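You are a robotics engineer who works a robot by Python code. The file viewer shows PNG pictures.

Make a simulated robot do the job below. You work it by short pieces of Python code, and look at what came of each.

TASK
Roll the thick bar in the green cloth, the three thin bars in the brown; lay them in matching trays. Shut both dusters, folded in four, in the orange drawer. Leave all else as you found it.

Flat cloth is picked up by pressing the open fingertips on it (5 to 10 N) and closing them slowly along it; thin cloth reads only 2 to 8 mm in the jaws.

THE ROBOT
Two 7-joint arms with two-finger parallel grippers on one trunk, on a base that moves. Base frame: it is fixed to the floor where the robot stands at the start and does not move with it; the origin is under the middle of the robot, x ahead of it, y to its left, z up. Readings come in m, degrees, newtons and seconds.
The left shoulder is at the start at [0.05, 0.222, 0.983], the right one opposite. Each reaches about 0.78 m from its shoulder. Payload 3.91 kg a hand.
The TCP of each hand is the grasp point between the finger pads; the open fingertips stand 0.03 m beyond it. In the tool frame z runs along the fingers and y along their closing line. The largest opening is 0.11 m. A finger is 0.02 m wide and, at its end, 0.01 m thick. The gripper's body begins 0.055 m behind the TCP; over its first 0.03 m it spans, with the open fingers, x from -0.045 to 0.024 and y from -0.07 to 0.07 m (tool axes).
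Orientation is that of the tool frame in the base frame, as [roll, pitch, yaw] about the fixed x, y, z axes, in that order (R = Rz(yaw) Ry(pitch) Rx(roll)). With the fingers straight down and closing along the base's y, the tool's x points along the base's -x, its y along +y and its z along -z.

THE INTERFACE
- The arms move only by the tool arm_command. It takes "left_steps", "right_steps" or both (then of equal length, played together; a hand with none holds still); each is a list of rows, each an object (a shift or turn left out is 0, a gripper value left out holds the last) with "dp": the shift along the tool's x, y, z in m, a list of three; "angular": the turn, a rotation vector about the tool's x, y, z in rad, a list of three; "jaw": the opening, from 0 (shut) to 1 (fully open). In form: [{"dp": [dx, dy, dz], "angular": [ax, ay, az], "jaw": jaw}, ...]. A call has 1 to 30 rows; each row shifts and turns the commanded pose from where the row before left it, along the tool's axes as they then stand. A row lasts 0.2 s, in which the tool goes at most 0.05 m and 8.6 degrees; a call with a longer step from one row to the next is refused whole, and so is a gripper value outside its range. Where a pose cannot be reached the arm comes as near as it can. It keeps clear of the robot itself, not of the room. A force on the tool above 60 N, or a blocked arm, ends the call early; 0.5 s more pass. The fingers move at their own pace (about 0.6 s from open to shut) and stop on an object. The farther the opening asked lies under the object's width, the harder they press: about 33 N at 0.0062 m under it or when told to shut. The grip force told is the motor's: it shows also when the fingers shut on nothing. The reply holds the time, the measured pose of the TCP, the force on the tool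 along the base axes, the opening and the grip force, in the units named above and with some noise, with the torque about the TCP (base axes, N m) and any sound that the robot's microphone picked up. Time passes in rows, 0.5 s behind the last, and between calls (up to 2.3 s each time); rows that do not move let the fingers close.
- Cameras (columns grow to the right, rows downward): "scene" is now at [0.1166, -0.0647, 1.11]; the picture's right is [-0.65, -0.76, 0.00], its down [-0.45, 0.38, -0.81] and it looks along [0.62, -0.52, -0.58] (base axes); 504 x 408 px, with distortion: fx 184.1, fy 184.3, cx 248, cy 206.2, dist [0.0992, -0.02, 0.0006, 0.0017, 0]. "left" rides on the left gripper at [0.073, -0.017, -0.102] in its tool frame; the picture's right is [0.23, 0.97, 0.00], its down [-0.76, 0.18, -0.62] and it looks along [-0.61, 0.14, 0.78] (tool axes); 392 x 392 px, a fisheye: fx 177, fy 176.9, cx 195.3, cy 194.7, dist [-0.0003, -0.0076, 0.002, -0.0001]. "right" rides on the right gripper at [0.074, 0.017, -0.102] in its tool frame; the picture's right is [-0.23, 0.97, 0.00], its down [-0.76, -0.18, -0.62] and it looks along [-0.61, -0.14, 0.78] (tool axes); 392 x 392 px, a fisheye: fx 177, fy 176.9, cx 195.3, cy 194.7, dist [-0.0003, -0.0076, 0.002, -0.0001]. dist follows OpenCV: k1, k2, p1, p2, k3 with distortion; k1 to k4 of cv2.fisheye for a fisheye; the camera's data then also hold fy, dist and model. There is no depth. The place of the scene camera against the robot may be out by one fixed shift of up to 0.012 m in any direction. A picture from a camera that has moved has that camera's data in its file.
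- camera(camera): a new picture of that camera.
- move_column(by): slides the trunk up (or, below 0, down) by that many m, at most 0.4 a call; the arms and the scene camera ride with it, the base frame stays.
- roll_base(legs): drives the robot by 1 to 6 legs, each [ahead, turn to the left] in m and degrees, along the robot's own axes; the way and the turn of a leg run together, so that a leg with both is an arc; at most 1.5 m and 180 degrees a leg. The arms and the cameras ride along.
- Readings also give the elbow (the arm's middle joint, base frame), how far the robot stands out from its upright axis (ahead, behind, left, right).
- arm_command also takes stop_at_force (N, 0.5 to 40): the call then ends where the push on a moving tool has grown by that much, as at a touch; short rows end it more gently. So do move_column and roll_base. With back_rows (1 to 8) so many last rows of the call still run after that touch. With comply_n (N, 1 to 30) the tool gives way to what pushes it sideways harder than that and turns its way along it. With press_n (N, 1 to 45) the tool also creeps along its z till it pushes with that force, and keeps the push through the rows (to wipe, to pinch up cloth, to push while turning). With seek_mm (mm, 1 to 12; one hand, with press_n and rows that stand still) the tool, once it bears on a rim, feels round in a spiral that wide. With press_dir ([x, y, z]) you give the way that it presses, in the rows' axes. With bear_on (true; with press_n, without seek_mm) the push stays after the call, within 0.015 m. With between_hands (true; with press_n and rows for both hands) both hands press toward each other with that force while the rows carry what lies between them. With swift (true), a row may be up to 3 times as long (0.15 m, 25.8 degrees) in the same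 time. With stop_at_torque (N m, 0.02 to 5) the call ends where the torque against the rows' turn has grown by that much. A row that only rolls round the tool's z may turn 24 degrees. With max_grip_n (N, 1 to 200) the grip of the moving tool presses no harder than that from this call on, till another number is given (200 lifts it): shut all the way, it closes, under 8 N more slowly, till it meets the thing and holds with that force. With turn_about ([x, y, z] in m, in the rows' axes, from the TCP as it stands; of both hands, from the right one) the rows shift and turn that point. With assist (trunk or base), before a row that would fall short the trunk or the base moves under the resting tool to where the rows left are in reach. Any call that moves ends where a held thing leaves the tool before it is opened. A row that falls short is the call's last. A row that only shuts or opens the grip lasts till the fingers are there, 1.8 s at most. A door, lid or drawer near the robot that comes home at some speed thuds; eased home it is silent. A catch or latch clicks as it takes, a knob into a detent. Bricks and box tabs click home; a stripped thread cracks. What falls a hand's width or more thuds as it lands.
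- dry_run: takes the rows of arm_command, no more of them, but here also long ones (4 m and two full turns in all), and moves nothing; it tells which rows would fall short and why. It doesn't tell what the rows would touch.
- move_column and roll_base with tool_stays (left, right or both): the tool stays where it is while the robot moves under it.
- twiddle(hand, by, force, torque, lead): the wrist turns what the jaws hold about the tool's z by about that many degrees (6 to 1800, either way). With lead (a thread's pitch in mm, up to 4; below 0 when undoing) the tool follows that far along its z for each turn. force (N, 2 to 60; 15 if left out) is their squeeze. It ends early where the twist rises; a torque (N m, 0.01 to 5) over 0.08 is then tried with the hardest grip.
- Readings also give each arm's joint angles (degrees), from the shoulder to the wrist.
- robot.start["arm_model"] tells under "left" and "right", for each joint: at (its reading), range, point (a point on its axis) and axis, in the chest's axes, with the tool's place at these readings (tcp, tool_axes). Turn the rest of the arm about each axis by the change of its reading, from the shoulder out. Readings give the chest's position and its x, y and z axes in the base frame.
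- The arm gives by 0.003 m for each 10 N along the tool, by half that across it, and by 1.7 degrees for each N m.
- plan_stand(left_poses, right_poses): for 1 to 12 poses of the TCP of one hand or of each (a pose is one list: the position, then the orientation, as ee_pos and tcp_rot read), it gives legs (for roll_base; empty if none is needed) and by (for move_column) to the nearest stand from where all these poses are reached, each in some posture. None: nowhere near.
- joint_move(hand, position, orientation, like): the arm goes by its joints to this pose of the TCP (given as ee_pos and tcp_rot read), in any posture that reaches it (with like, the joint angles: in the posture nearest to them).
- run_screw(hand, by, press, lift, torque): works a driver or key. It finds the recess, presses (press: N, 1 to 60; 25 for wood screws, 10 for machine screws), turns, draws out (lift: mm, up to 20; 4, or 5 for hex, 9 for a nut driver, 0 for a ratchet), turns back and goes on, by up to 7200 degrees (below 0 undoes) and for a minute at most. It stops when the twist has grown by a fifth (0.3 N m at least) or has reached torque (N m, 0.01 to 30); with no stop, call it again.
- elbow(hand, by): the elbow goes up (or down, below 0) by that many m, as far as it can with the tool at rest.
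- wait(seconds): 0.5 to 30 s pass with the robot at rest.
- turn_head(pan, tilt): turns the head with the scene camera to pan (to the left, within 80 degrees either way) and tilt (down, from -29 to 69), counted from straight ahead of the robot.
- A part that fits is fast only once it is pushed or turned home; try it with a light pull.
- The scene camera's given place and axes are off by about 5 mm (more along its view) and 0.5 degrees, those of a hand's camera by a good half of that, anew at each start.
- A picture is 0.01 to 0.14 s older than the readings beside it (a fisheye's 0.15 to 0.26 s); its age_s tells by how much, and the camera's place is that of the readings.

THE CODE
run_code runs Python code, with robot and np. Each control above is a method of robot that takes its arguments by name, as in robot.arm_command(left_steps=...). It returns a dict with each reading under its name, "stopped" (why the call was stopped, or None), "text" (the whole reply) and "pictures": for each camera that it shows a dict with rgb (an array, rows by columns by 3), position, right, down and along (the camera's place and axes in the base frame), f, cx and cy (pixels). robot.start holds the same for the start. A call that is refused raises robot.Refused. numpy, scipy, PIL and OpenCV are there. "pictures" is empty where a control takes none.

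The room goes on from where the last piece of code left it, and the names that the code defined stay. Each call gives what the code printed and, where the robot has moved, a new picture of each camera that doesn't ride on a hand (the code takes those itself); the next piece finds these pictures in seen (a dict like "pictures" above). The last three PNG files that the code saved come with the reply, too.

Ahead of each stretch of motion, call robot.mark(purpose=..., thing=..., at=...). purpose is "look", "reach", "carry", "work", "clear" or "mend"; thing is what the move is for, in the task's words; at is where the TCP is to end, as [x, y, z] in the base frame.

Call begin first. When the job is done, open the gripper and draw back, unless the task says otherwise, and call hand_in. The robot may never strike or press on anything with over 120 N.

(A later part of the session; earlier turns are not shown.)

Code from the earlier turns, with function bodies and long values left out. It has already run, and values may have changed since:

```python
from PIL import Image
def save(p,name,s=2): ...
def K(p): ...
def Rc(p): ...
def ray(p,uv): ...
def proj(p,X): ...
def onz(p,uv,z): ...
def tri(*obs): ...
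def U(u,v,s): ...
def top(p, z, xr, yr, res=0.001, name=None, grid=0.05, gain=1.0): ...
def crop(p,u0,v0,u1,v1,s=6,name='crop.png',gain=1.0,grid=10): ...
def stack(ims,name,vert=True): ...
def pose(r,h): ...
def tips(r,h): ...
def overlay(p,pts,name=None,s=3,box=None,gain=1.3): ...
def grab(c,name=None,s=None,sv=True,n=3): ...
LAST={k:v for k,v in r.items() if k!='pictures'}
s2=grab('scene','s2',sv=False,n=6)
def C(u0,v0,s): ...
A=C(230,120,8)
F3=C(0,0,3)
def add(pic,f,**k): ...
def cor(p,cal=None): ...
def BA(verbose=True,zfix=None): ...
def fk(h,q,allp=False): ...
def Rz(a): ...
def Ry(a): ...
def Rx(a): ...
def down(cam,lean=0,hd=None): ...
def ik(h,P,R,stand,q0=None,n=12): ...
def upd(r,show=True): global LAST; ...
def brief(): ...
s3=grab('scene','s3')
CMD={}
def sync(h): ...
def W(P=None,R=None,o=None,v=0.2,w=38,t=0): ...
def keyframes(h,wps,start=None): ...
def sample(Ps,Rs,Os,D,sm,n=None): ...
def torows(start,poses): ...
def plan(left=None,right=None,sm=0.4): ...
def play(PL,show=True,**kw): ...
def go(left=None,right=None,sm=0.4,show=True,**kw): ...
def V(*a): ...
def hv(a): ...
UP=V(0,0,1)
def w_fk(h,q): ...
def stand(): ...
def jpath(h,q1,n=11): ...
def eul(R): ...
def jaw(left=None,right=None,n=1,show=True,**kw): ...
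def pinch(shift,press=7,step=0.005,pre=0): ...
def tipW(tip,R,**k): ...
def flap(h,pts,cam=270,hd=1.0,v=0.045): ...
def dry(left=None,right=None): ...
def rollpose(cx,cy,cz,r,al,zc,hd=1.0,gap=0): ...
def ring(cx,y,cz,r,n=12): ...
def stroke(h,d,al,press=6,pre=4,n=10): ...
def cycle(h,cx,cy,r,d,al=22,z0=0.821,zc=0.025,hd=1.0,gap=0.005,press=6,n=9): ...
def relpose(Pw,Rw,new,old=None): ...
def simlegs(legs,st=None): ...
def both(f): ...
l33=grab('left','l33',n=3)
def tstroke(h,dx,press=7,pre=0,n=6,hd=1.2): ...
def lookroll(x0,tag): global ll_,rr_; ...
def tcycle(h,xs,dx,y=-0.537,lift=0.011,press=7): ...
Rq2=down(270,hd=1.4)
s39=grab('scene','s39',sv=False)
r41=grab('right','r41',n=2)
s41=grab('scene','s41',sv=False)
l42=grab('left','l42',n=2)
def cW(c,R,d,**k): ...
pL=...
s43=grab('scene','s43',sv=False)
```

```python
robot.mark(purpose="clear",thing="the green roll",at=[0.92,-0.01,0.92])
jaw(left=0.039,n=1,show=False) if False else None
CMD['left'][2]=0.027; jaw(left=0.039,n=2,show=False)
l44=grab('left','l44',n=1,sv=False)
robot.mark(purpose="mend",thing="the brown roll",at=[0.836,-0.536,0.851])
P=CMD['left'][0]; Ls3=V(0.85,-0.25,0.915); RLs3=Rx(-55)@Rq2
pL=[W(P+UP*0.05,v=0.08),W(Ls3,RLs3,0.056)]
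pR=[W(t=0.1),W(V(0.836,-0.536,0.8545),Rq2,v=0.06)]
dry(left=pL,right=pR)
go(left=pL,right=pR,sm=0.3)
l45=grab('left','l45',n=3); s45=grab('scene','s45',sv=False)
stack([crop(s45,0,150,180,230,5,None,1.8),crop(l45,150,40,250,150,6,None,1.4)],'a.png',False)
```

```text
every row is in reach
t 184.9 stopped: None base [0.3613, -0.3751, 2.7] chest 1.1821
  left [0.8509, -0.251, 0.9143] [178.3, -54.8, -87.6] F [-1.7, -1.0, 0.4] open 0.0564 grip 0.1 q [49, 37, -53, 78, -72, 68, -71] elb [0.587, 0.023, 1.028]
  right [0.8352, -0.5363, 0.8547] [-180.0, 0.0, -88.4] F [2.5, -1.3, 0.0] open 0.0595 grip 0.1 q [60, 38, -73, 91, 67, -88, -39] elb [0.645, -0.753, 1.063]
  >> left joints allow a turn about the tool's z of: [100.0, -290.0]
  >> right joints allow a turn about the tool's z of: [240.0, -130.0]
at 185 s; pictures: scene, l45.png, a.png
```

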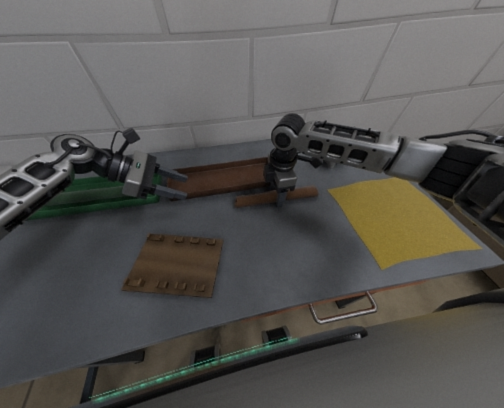

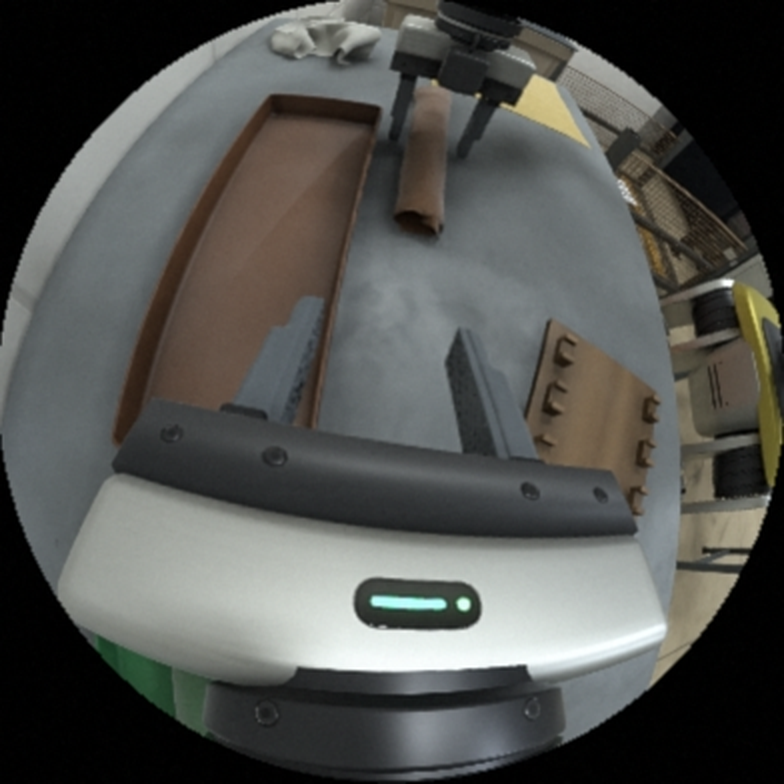

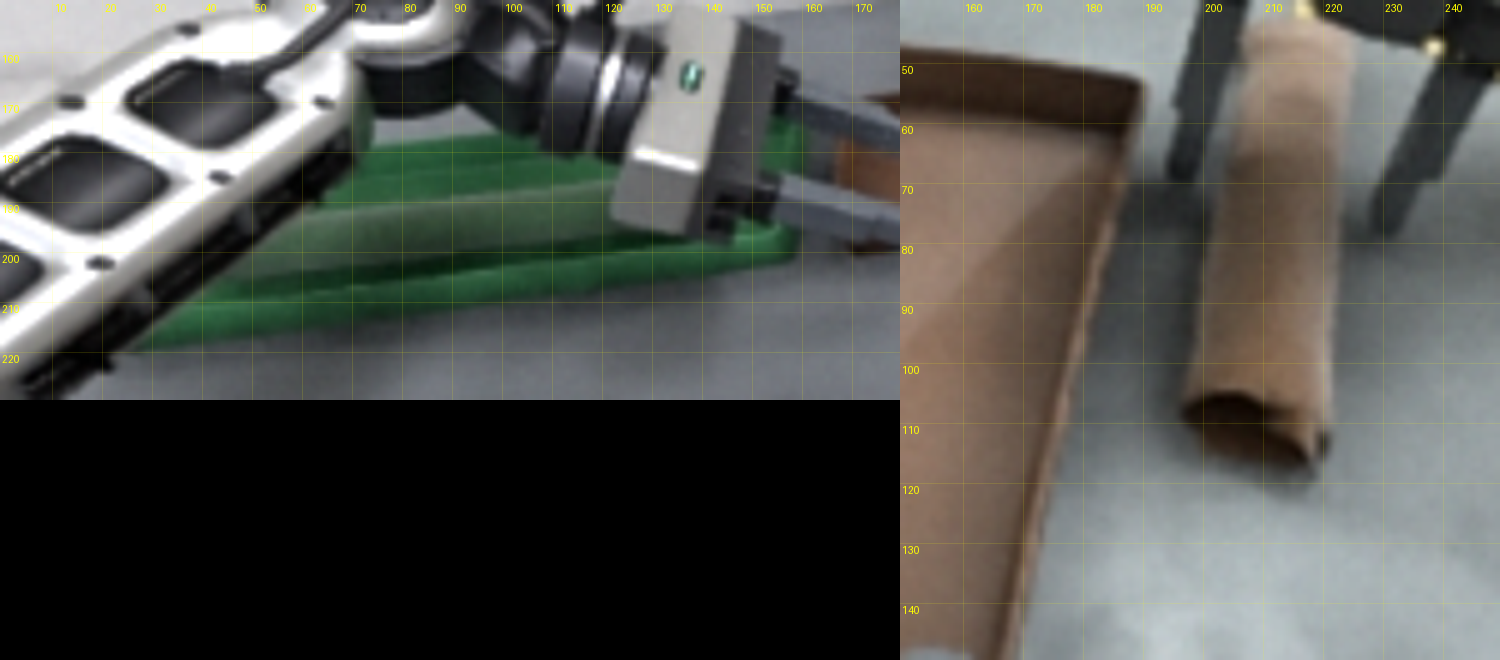

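```python
upd(robot.arm_command(right_steps=[{'dp':[0,0,0]}]*4,press_n=4),False); sync('right')
print(LAST['right_ee_pos'],LAST['right_wrist_force'])
upd(robot.arm_command(right_steps=[{'dp':[0,0,0],'jaw':j} for j in (0.42,0.33,0.2,0,0)],press_n=4,max_grip_n=200)); sync('right'); CMD['right'][2]=0
la=grab('left',n=2); ra=grab('right',n=1)
go(right=[W(CMD['right'][0]+UP*0.016,v=0.012)],sm=0.1)
lb=grab('left',n=2); rb=grab('right',n=1)
stack([crop(la,170,30,250,130,7,None,1.4),crop(lb,170,30,250,130,7,None,1.4)],'a.png',False)
stack([crop(ra,120,0,280,230,4,None,1.2),crop(rb,120,0,280,230,4,None,1.2)],'b.png',False)
```

```text
[0.8353, -0.5364, 0.85] [0.9, -0.6, 1.3]
t 188.1 stopped: None base [0.3613, -0.3751, 2.7] chest 1.1821
  left [0.8507, -0.2507, 0.9144] [178.3, -54.8, -87.6] F [0.8, -0.7, -0.8] open 0.0564 grip 0.1 q [49, 37, -53, 78, -72, 68, -71] elb [0.587, 0.023, 1.028]
  right [0.8353, -0.5359, 0.8501] [-179.9, 0.1, -88.4] F [0.2, -0.8, 4.0] open 0.0264 grip 31.5 q [59, 38, -73, 90, 66, -87, -39] elb [0.645, -0.752, 1.061]
  >> right joints allow a turn about the tool's z of: [240.0, -130.0]
t 190.0 stopped: None base [0.3613, -0.3751, 2.7] chest 1.1821
  left [0.8511, -0.2508, 0.9142] [178.2, -54.8, -87.6] F [0.5, -0.8, -1.2] open 0.0564 grip 0.1 q [49, 37, -53, 78, -72, 68, -71] elb [0.587, 0.023, 1.028]
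  right [0.8354, -0.5362, 0.8641] [179.9, 0.0, -88.4] F [1.0, 1.2, -6.2] open 0.0264 grip 32.2 q [60, 38, -72, 92, 67, -89, -39] elb [0.646, -0.754, 1.066]
  >> right joints allow a turn about the tool's z of: [230.0, -130.0]
at 190 s; pictures: scene, a.png, b.png
```

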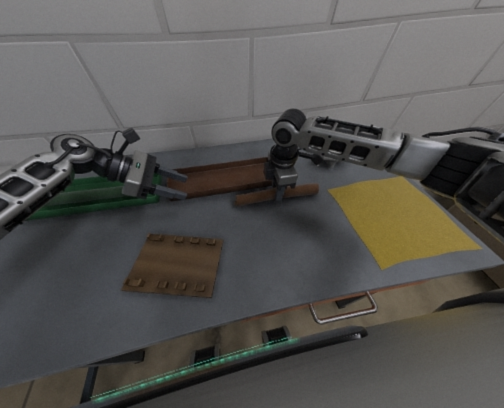

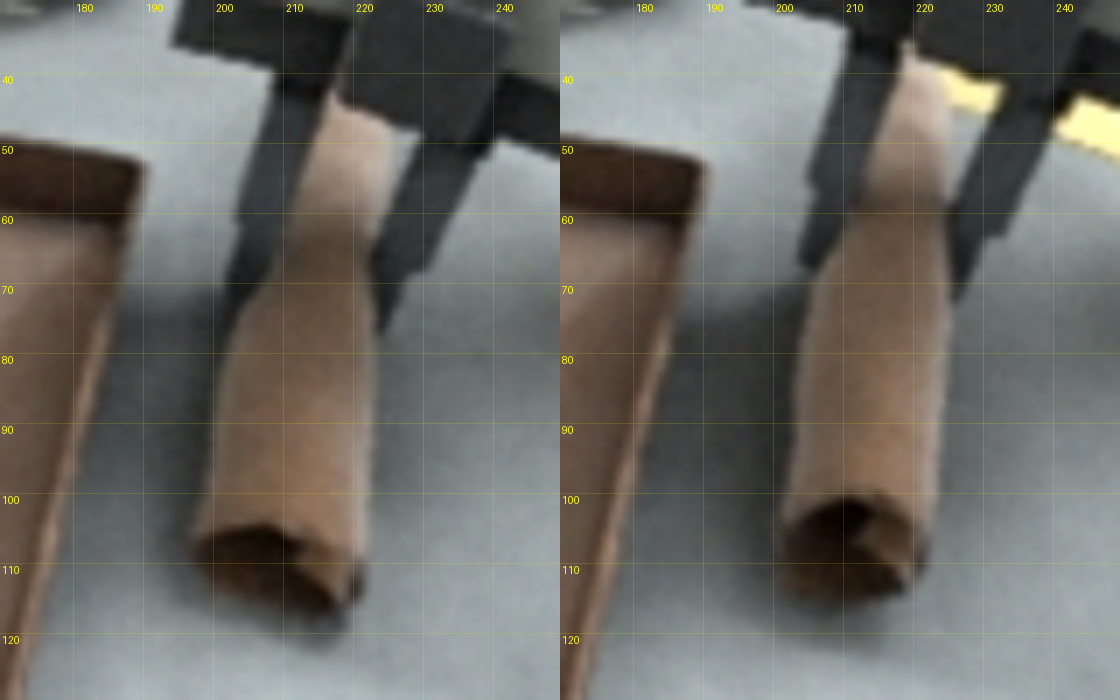

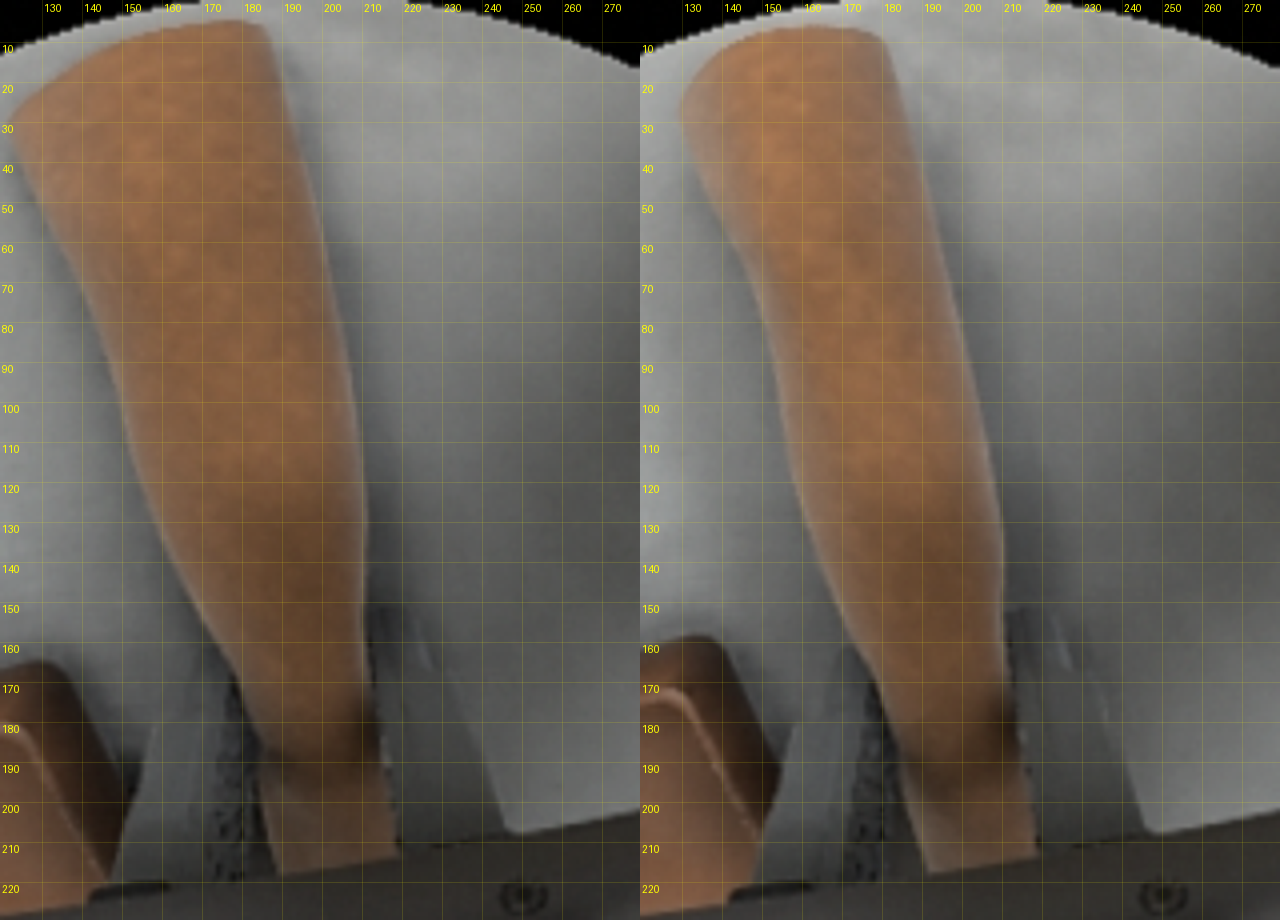

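```python
robot.mark(purpose="carry",thing="the brown roll",at=[0.935,-0.378,0.856])
pR=[W(V(0.842,-0.53,0.922),v=0.05),cW([0.962,-0.379,0.903],down(270,10,2.6),0.022,v=0.09)]
pL=[W(V(0.77,-0.20,0.96),Rx(-45)@Rq2),W(V(0.74,-0.17,0.99),Rx(-35)@Rq2,0.03)]
dry(left=pL,right=pR+[cW([0.935,-0.378,0.833],down(270,2,2.6),0.022)])
go(left=pL,right=pR,sm=0.5)
l46=grab('left','l46',n=2); s46=grab('scene','s46',sv=False); r46=grab('right','r46',n=1)
crop(s46,140,110,340,220,6,'a.png',1.8)
```

```text
every row is in reach
t 194.4 stopped: None base [0.3613, -0.3751, 2.7] chest 1.1821
  left [0.7409, -0.1707, 0.9896] [179.1, -35.0, -88.2] F [-0.1, 0.0, 0.5] open 0.0302 grip 0.1 q [52, 63, -52, 114, -77, 76, -48] elb [0.514, 0.112, 1.101]
  right [0.9584, -0.3797, 0.9219] [-170.2, -0.2, -87.6] F [0.4, -0.9, -6.4] open 0.0264 grip 32.0 q [75, 2, -72, 47, 60, -84, -47] elb [0.71, -0.572, 1.109]
  >> left joints allow a turn about the tool's z of: [120.0, -220.0]
  >> right joints allow a turn about the tool's z of: [230.0, -120.0]
at 195 s; pictures: scene, l46.png, r46.png, a.png
```

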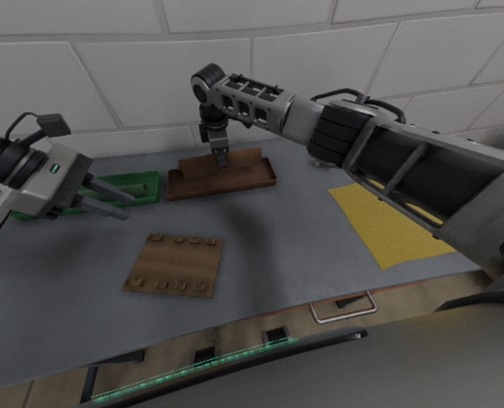

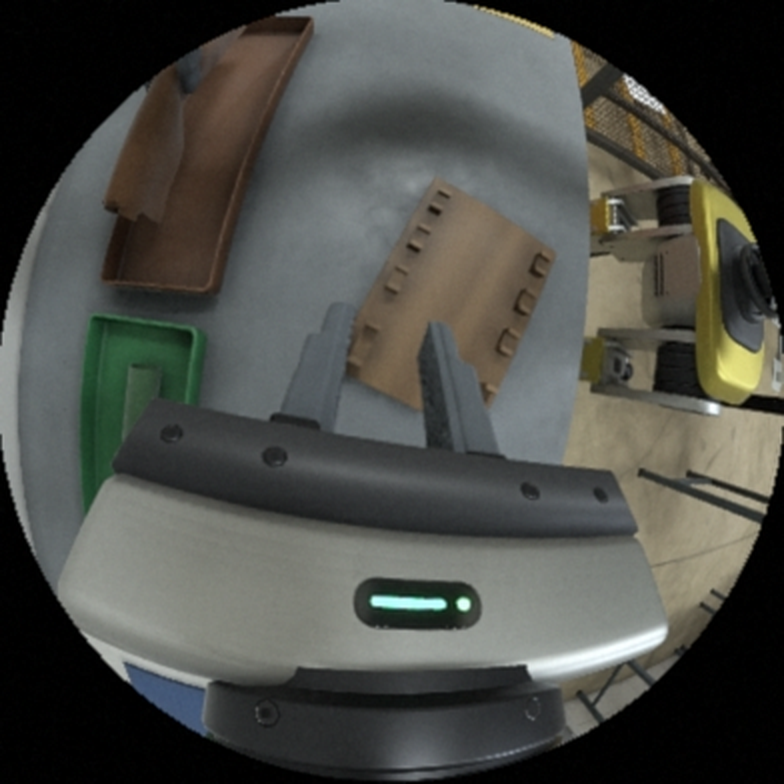

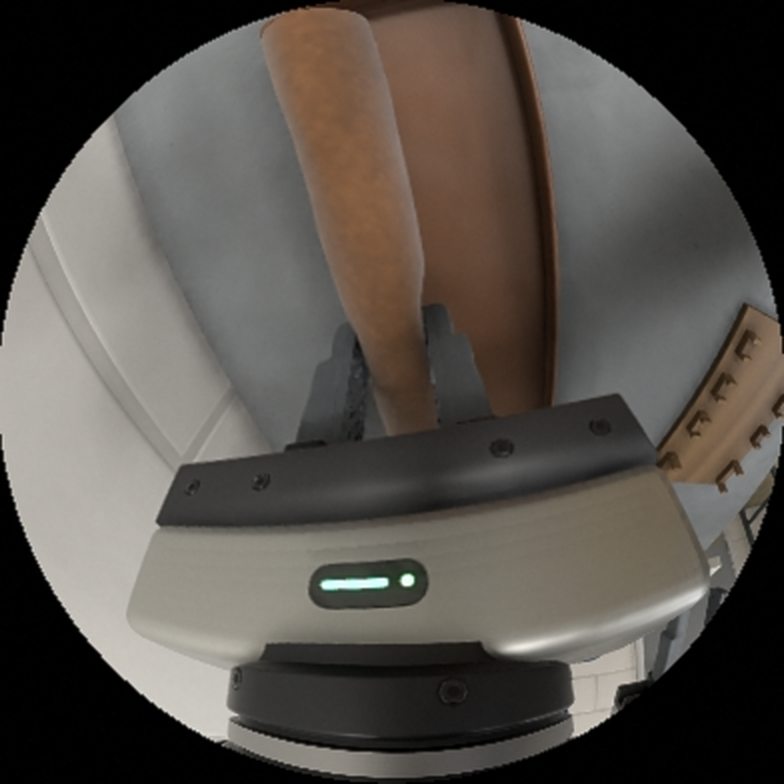

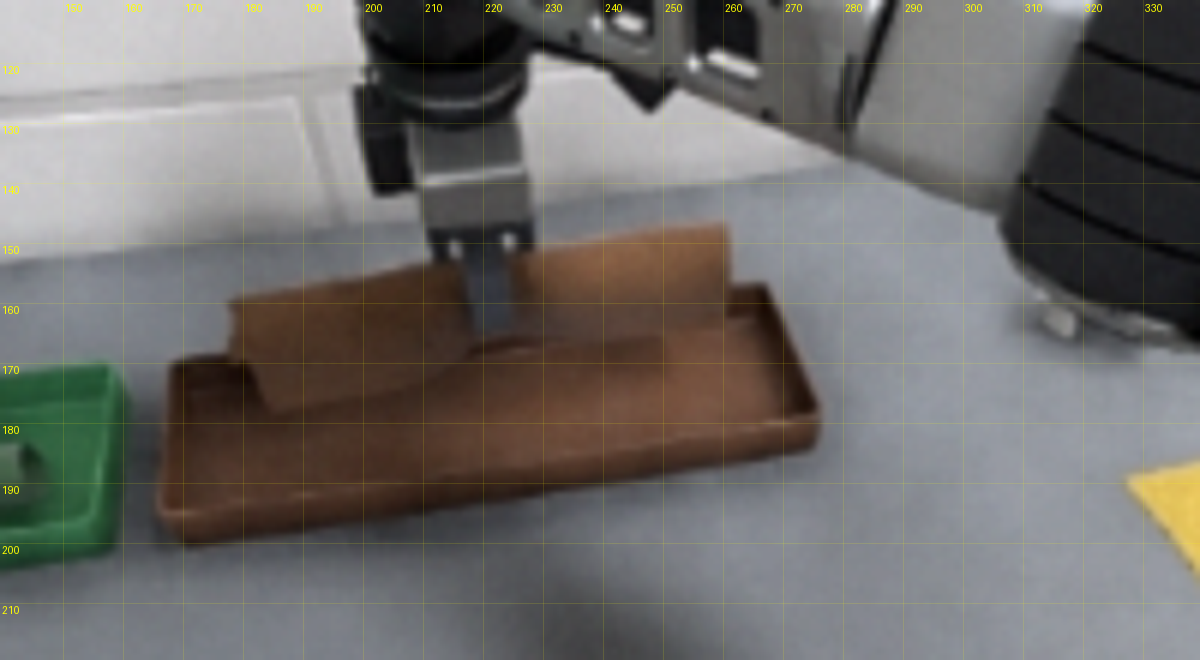

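```python
pR=[cW([0.964,-0.379,0.870],down(270,10,2.6),0.022,v=0.06),cW([0.950,-0.379,0.848],down(270,6,2.6),0.022,v=0.05),cW([0.931,-0.379,0.839],down(270,1,2.6),0.022,v=0.05)]
go(right=pR,sm=0.3,show=False)
go(right=[W(CMD['right'][0]-UP*0.012,v=0.012)],sm=0.05,stop_at_force=6)
s47=grab('scene','s47',sv=False); r47=grab('right','r47',n=1); l47=grab('left','l47',n=2,sv=False)
stack([crop(s47,150,130,290,210,6,None,1.8),crop(l47,30,0,170,160,3,None,1.5)],'a.png',False)
```

```text
t 198.6 stopped: stopped in row 3 (right hand): the force on the tool changed by as much as was asked; the commanded pose now lies on the row's line, as far along as the tool got base [0.3613, -0.3751, 2.7] chest 1.1821
  left [0.7406, -0.171, 0.9896] [179.1, -35.0, -88.3] F [-0.5, 2.3, -1.5] open 0.0302 grip 0.1 q [52, 63, -52, 114, -77, 76, -48] elb [0.514, 0.112, 1.1]
  right [0.9309, -0.3795, 0.8613] [-178.7, 0.0, -87.6] F [0.5, 0.3, 3.1] open 0.0151 grip 30.6 q [69, -2, -72, 39, 62, -84, -51] elb [0.7, -0.556, 1.084]
  >> right joints allow a turn about the tool's z of: [230.0, -120.0]
  >> stopped in row 3 (right hand): the force on the tool changed by as much as was asked; the commanded pose now lies on the row's line, as far along as the tool got
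at 201 s; pictures: scene, r47.png, a.png
```

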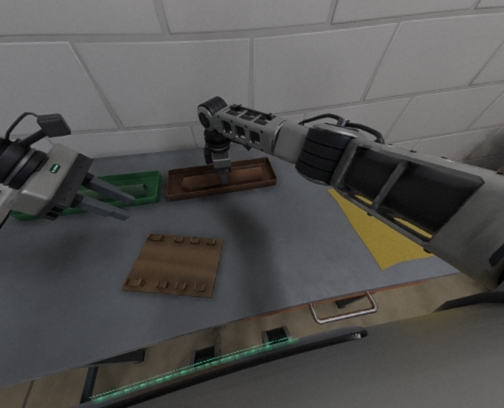

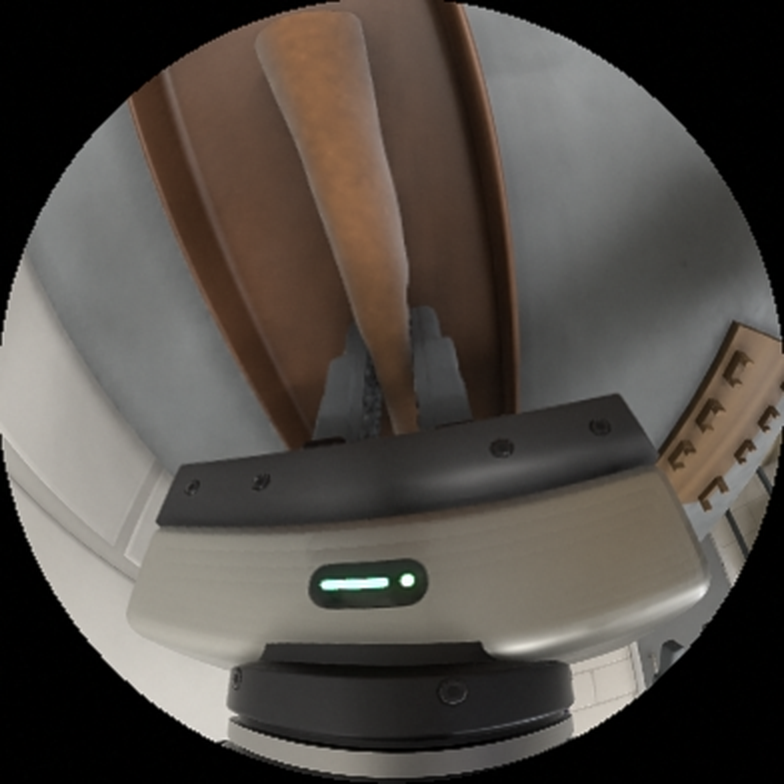

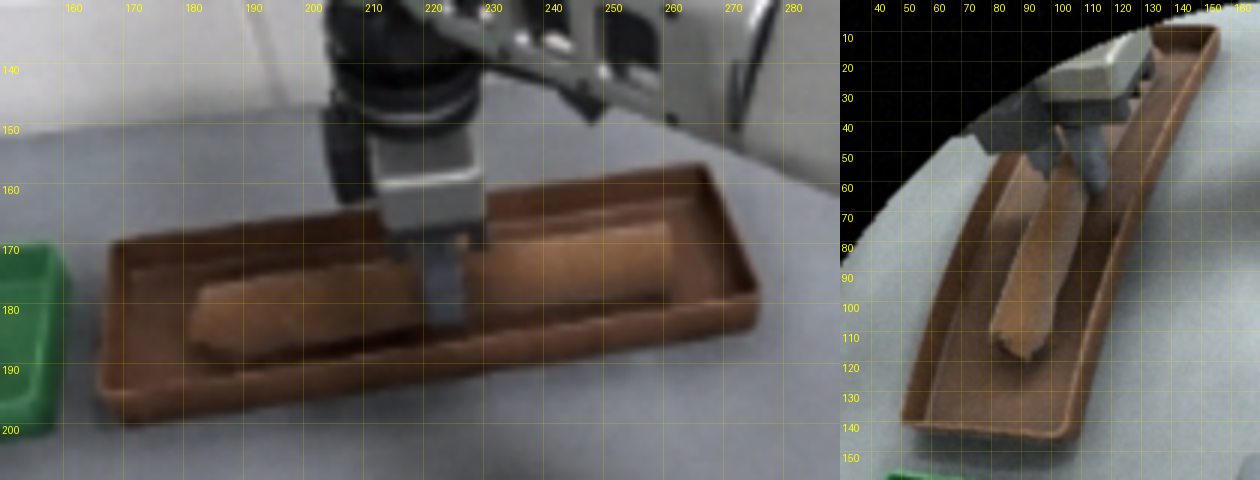

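```python
robot.mark(purpose="clear",thing="the brown roll",at=[0.93,-0.40,0.93])
CMD['right'][2]=0.015; jaw(right=0.05,n=6,show=False)
ra=grab('right','r48a',n=1,sv=False)
P=CMD['right'][0]
go(right=[W(P+UP*0.05,v=0.06),W(P+V(-0.01,-0.03,0.08),v=0.1)],sm=0.3)
r48=grab('right','r48',n=2); s48=grab('scene','s48',sv=False); l48=grab('left','l48',n=2,sv=False)
stack([crop(s48,150,130,290,210,6,None,1.8),crop(l48,30,0,170,160,3,None,1.5)],'a.png',False)
```

```text
t 205.4 stopped: None base [0.3613, -0.3751, 2.7] chest 1.1821
  left [0.7406, -0.1709, 0.9897] [179.1, -35.0, -88.3] F [0.3, 1.7, 0.0] open 0.0302 grip 0.1 q [52, 63, -52, 114, -77, 76, -48] elb [0.514, 0.112, 1.101]
  right [0.9209, -0.4095, 0.9396] [-178.8, -0.1, -87.6] F [1.2, 0.6, -0.4] open 0.0504 grip 0.0 q [73, 8, -68, 58, 64, -96, -45] elb [0.709, -0.608, 1.103]
  >> right joints allow a turn about the tool's z of: [250.0, -130.0]
at 205 s; pictures: scene, r48.png, a.png
```

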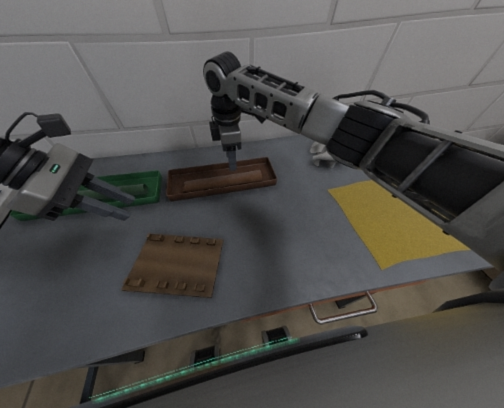

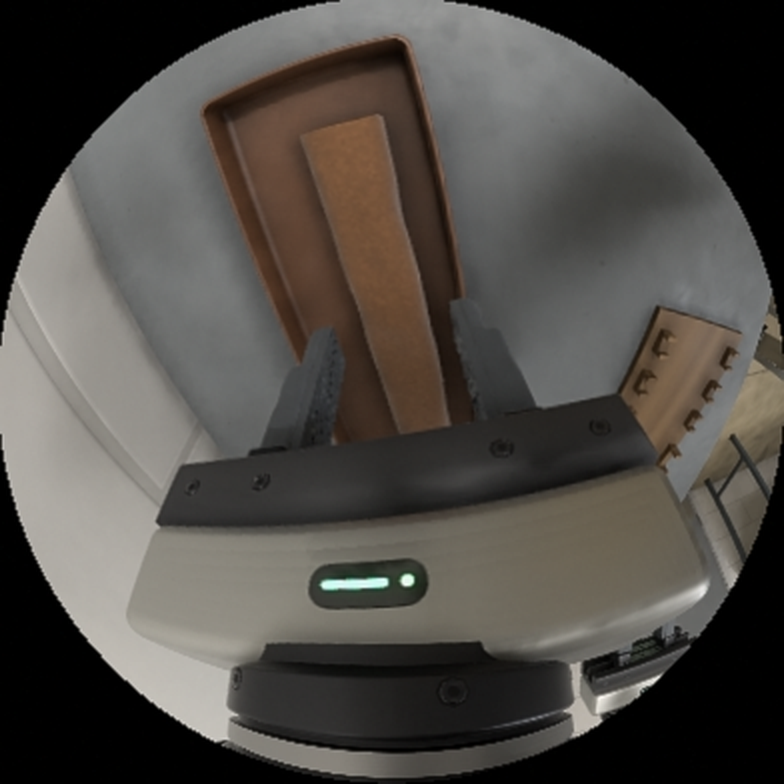

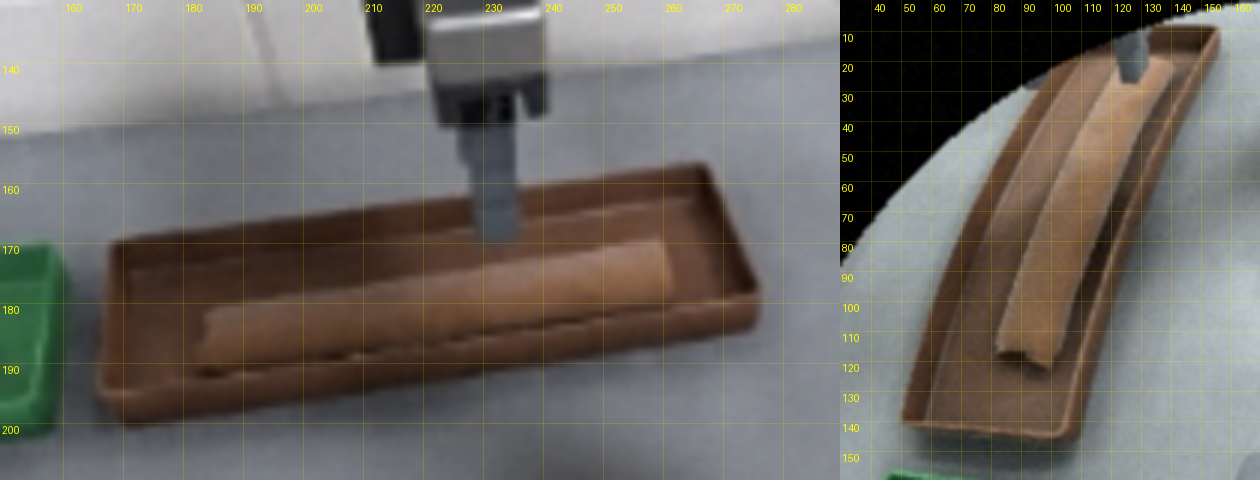

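```python
s27=seen['scene']
ims=[crop(s39,290,115,370,170,8,None,1.4),crop(s3,365,90,445,145,8,None,1.4)]
ims2=[crop(l45,120,0,200,45,8,None,1.0),crop(l33,85,5,165,50,8,None,1.0)]
stack(ims,'t1.png',False); stack(ims2,'t2.png',False)
stack([Image.open('t1.png'),Image.open('t2.png')],'a.png')
stack([top(cor(s3),0.84,(0.88,1.14),(-1.02,-0.64),0.0006,grid=0.02,gain=1.4),top(cor(l45),0.84,(0.88,1.14),(-1.02,-0.64),0.0006,grid=0.02)],'b.png',False)
print(tri((cor(s3),F3(1240,297)),(cor(s2),A(592,105))))
```

```text
(array([ 1.1695, -0.9594,  0.8199]), [array([ 0.2, -0.3]), array([-0. ,  0.2])])
at 205 s; pictures: t2.png, a.png, b.png
```

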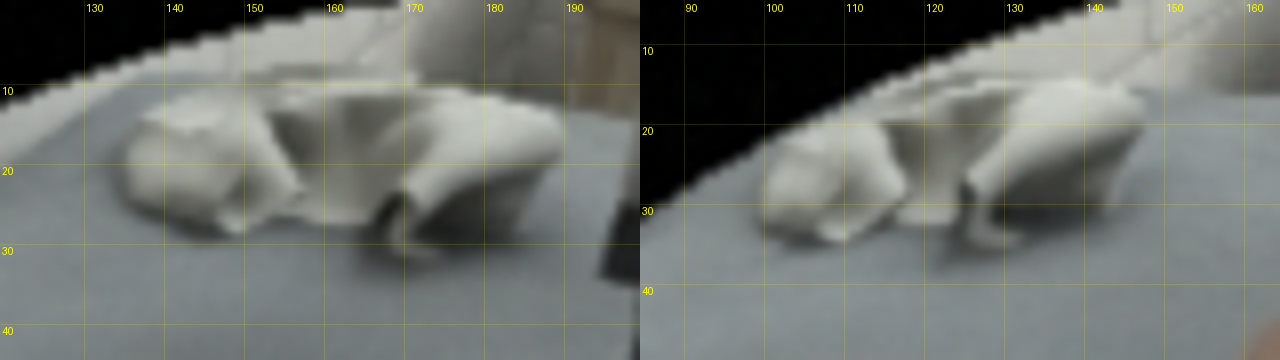

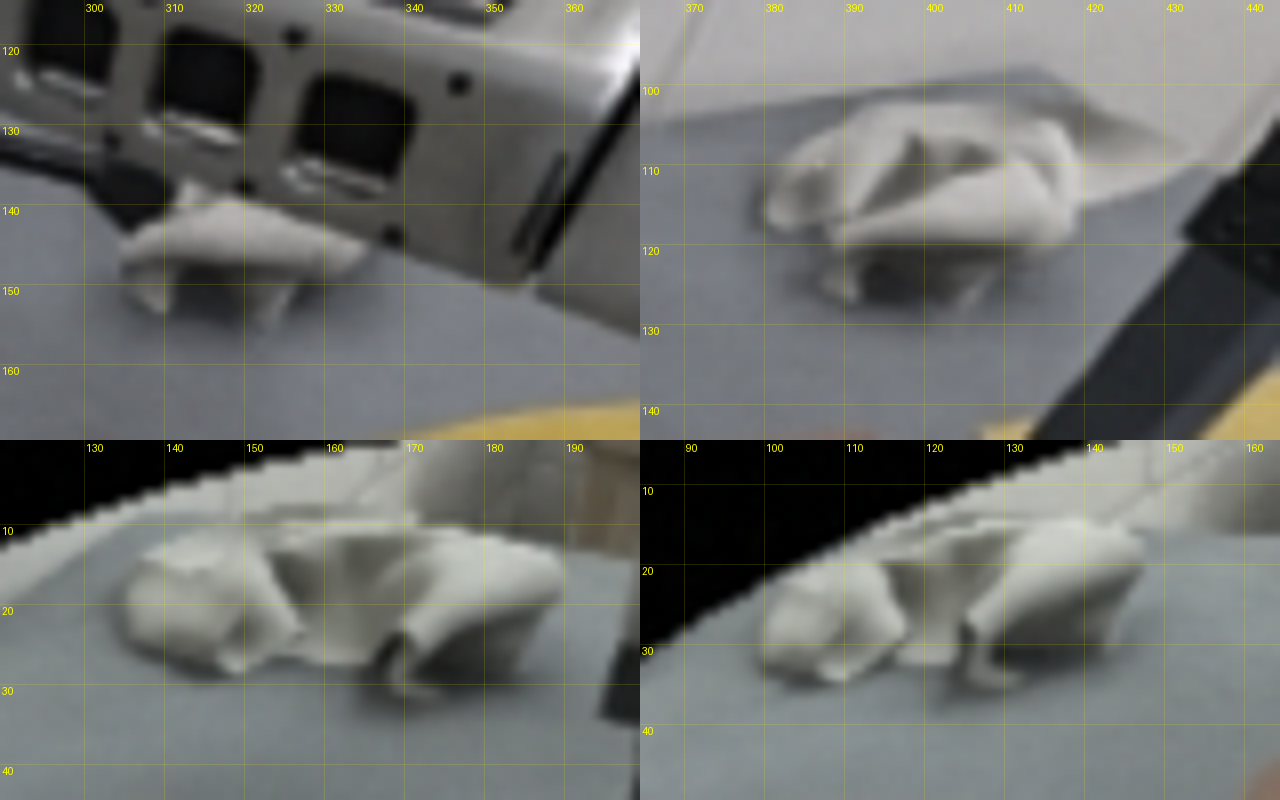

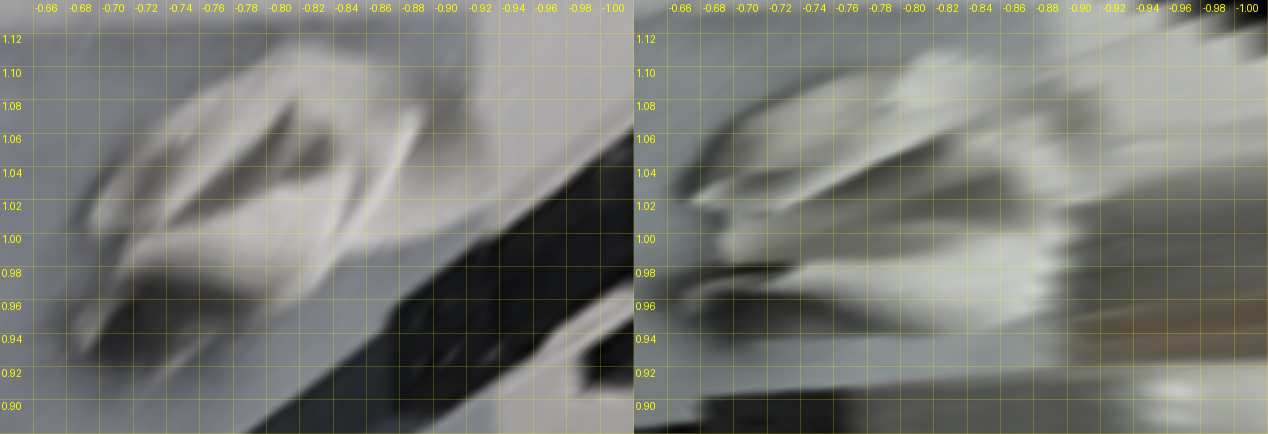

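```python
tg=V(0.975,-0.715,0.97)
pR=[W(tg,down(270,14),0.035)]
dry(right=pR)
robot.mark(purpose="reach",thing="the white duster",at=tg.tolist())
go(right=pR)
r49=grab('right','r49',n=4,s=3); s49=grab('scene','s49',sv=False); l49=grab('left','l49',n=2,sv=False)
```

```text
every row is in reach
t 207.9 stopped: None base [0.3613, -0.3751, 2.7] chest 1.1827
  left [0.7407, -0.1708, 0.9897] [179.1, -35.0, -88.3] F [-0.2, -0.1, -0.6] open 0.0302 grip 0.1 q [52, 63, -52, 114, -77, 76, -48] elb [0.514, 0.112, 1.101]
  right [0.9754, -0.7155, 0.9685] [-166.4, -0.1, -87.3] F [-0.5, 1.2, 0.9] open 0.0346 grip 0.0 q [71, 43, -60, 61, 66, -85, -77] elb [0.65, -0.776, 1.119]
  >> right joints allow a turn about the tool's z of: [300.0, -90.0]
at 208 s; pictures: scene, r49.png
```

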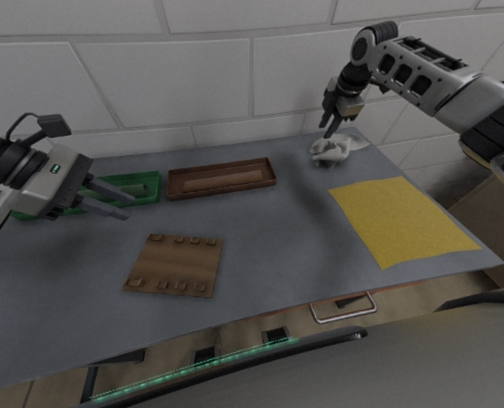

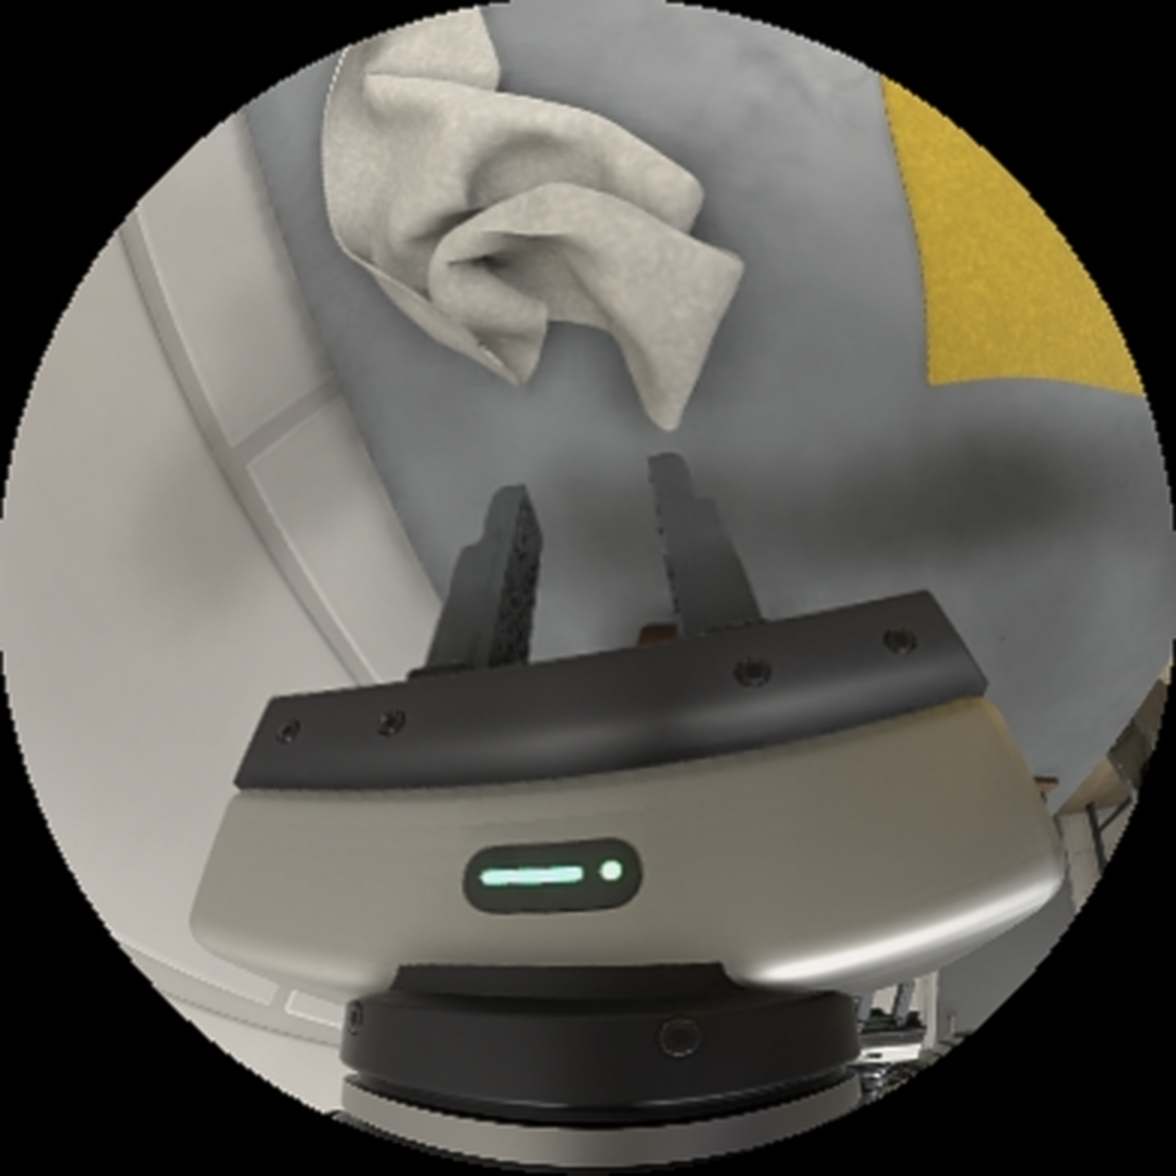

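```python
s49=grab('scene','s49',sv=False,n=8); r49=grab('right','r49',n=6,sv=False)
crop(r49,95,0,260,155,8,'a.png',1.15,grid=0)
crop(s49,298,118,378,178,14,'b.png',1.5)
top(cor(r49),0.84,(0.90,1.14),(-0.92,-0.66),0.0003,'c.png',grid=0.02,gain=1.1)
```

```text
at 208 s; pictures: a.png, b.png, c.png
```

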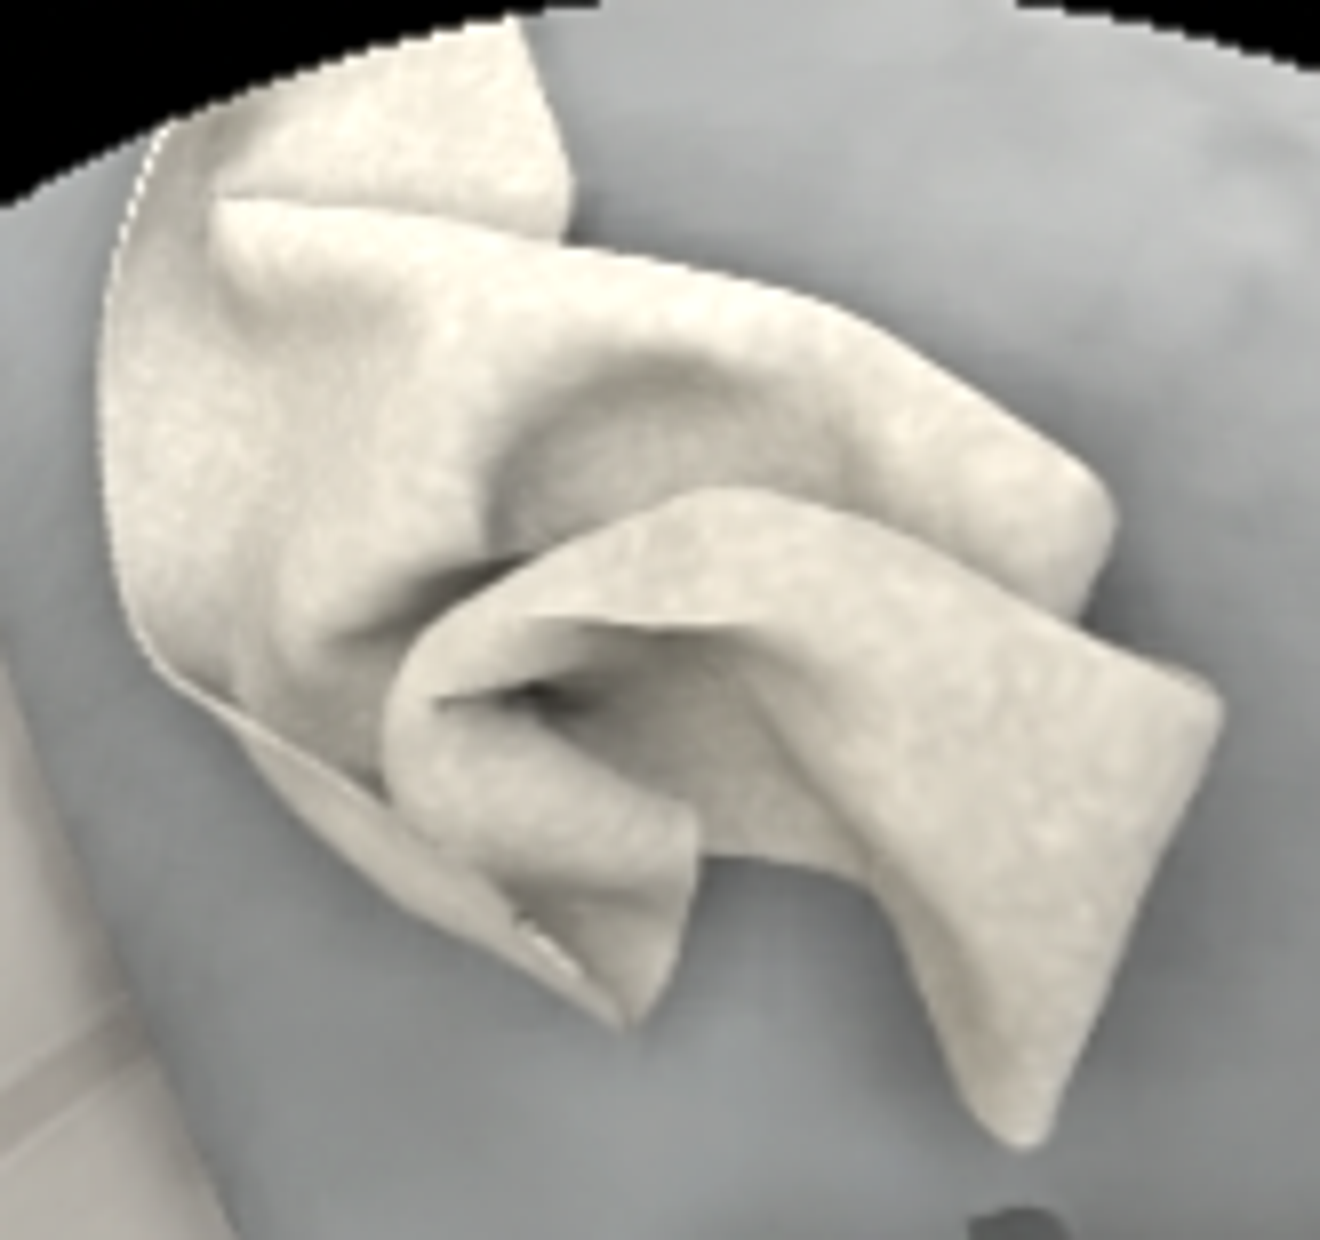

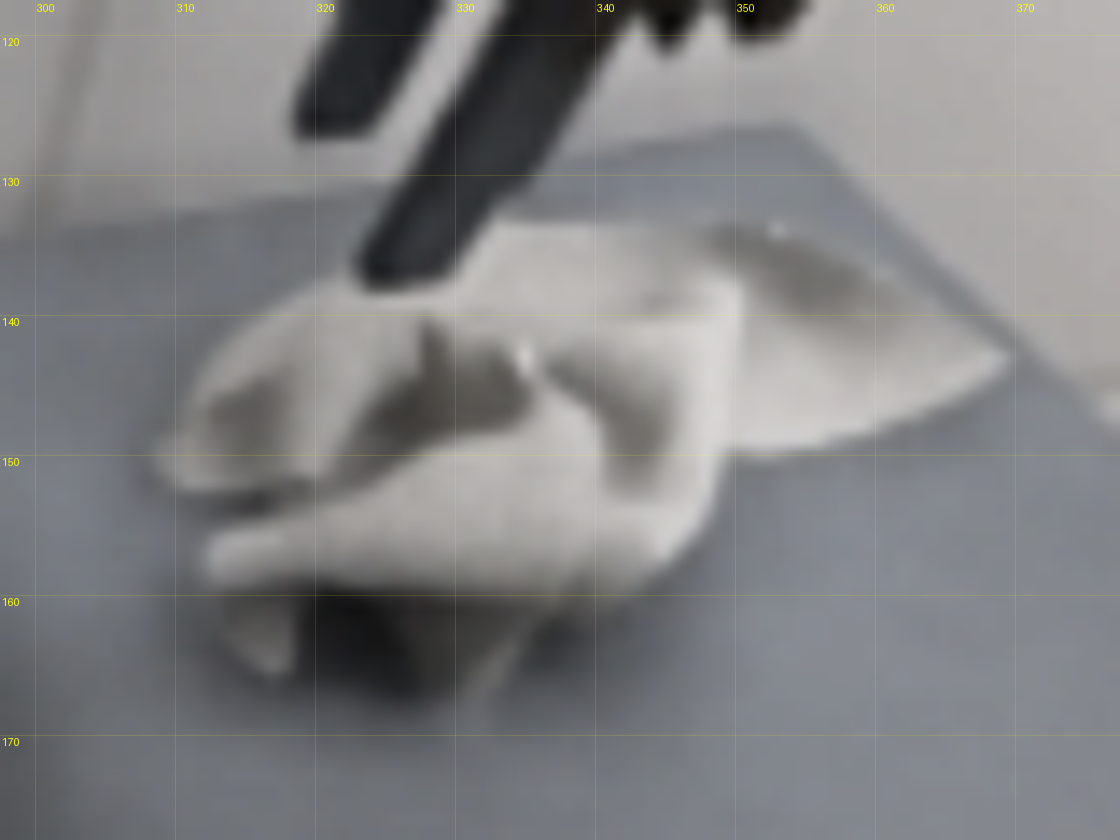

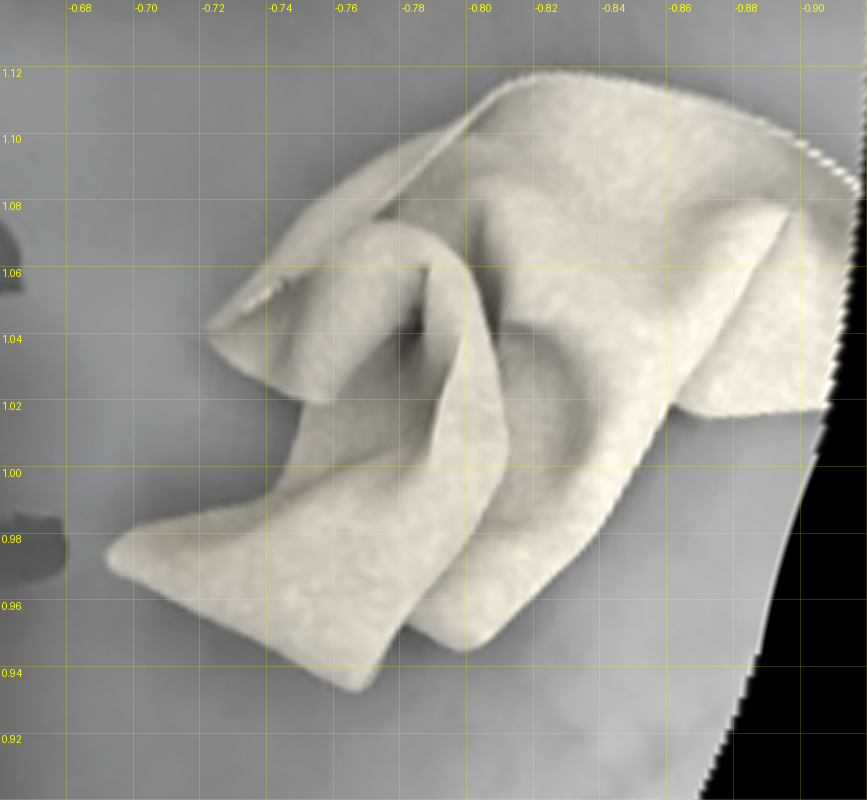

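```python
RA=C(95,0,8); SA=C(298,118,14); S3w=C(365,90,8); L45w=C(120,0,8)
print('A',tri((cor(r49),RA(628,1028)),(cor(s49),SA(155,462)),(cor(l45),L45w(232,230))))
print('B',tri((cor(s49),SA(1012,355)),(cor(s2),A(692,150))),onz(cor(s49),[SA(1012,355)],0.822))
print('arch tip',tri((cor(r49),RA(1022,1140)),(cor(s49),SA(208,560))))
print('arch right',tri((cor(r49),RA(1218,708)),(cor(s49),SA(560,590))))
stack([crop(l45,320,120,392,280,6,None,1.2),crop(l46,280,70,392,230,6,None,1.2),crop(l33,290,110,392,270,6,None,1.2)],'a.png',False)
```

```text
A (array([ 1.0408, -0.7182,  0.8261]), [array([ 3.4, -1.1]), array([0. , 0.3]), array([-1.8, -1. ])])
B (array([ 1.0491, -0.9678,  0.8207]), [array([-0.1, -0. ]), array([0., 0.])]) [[ 1.0473 -0.9662  0.822 ]]
arch tip (array([ 0.9708, -0.6989,  0.8515]), [array([ 0.3, -0.4]), array([-0.1, -0.1])])
arch right (array([ 0.9335, -0.7692,  0.8604]), [array([ 0.2, -0.3]), array([-0.1, -0.1])])
at 208 s; pictures: a.png
```

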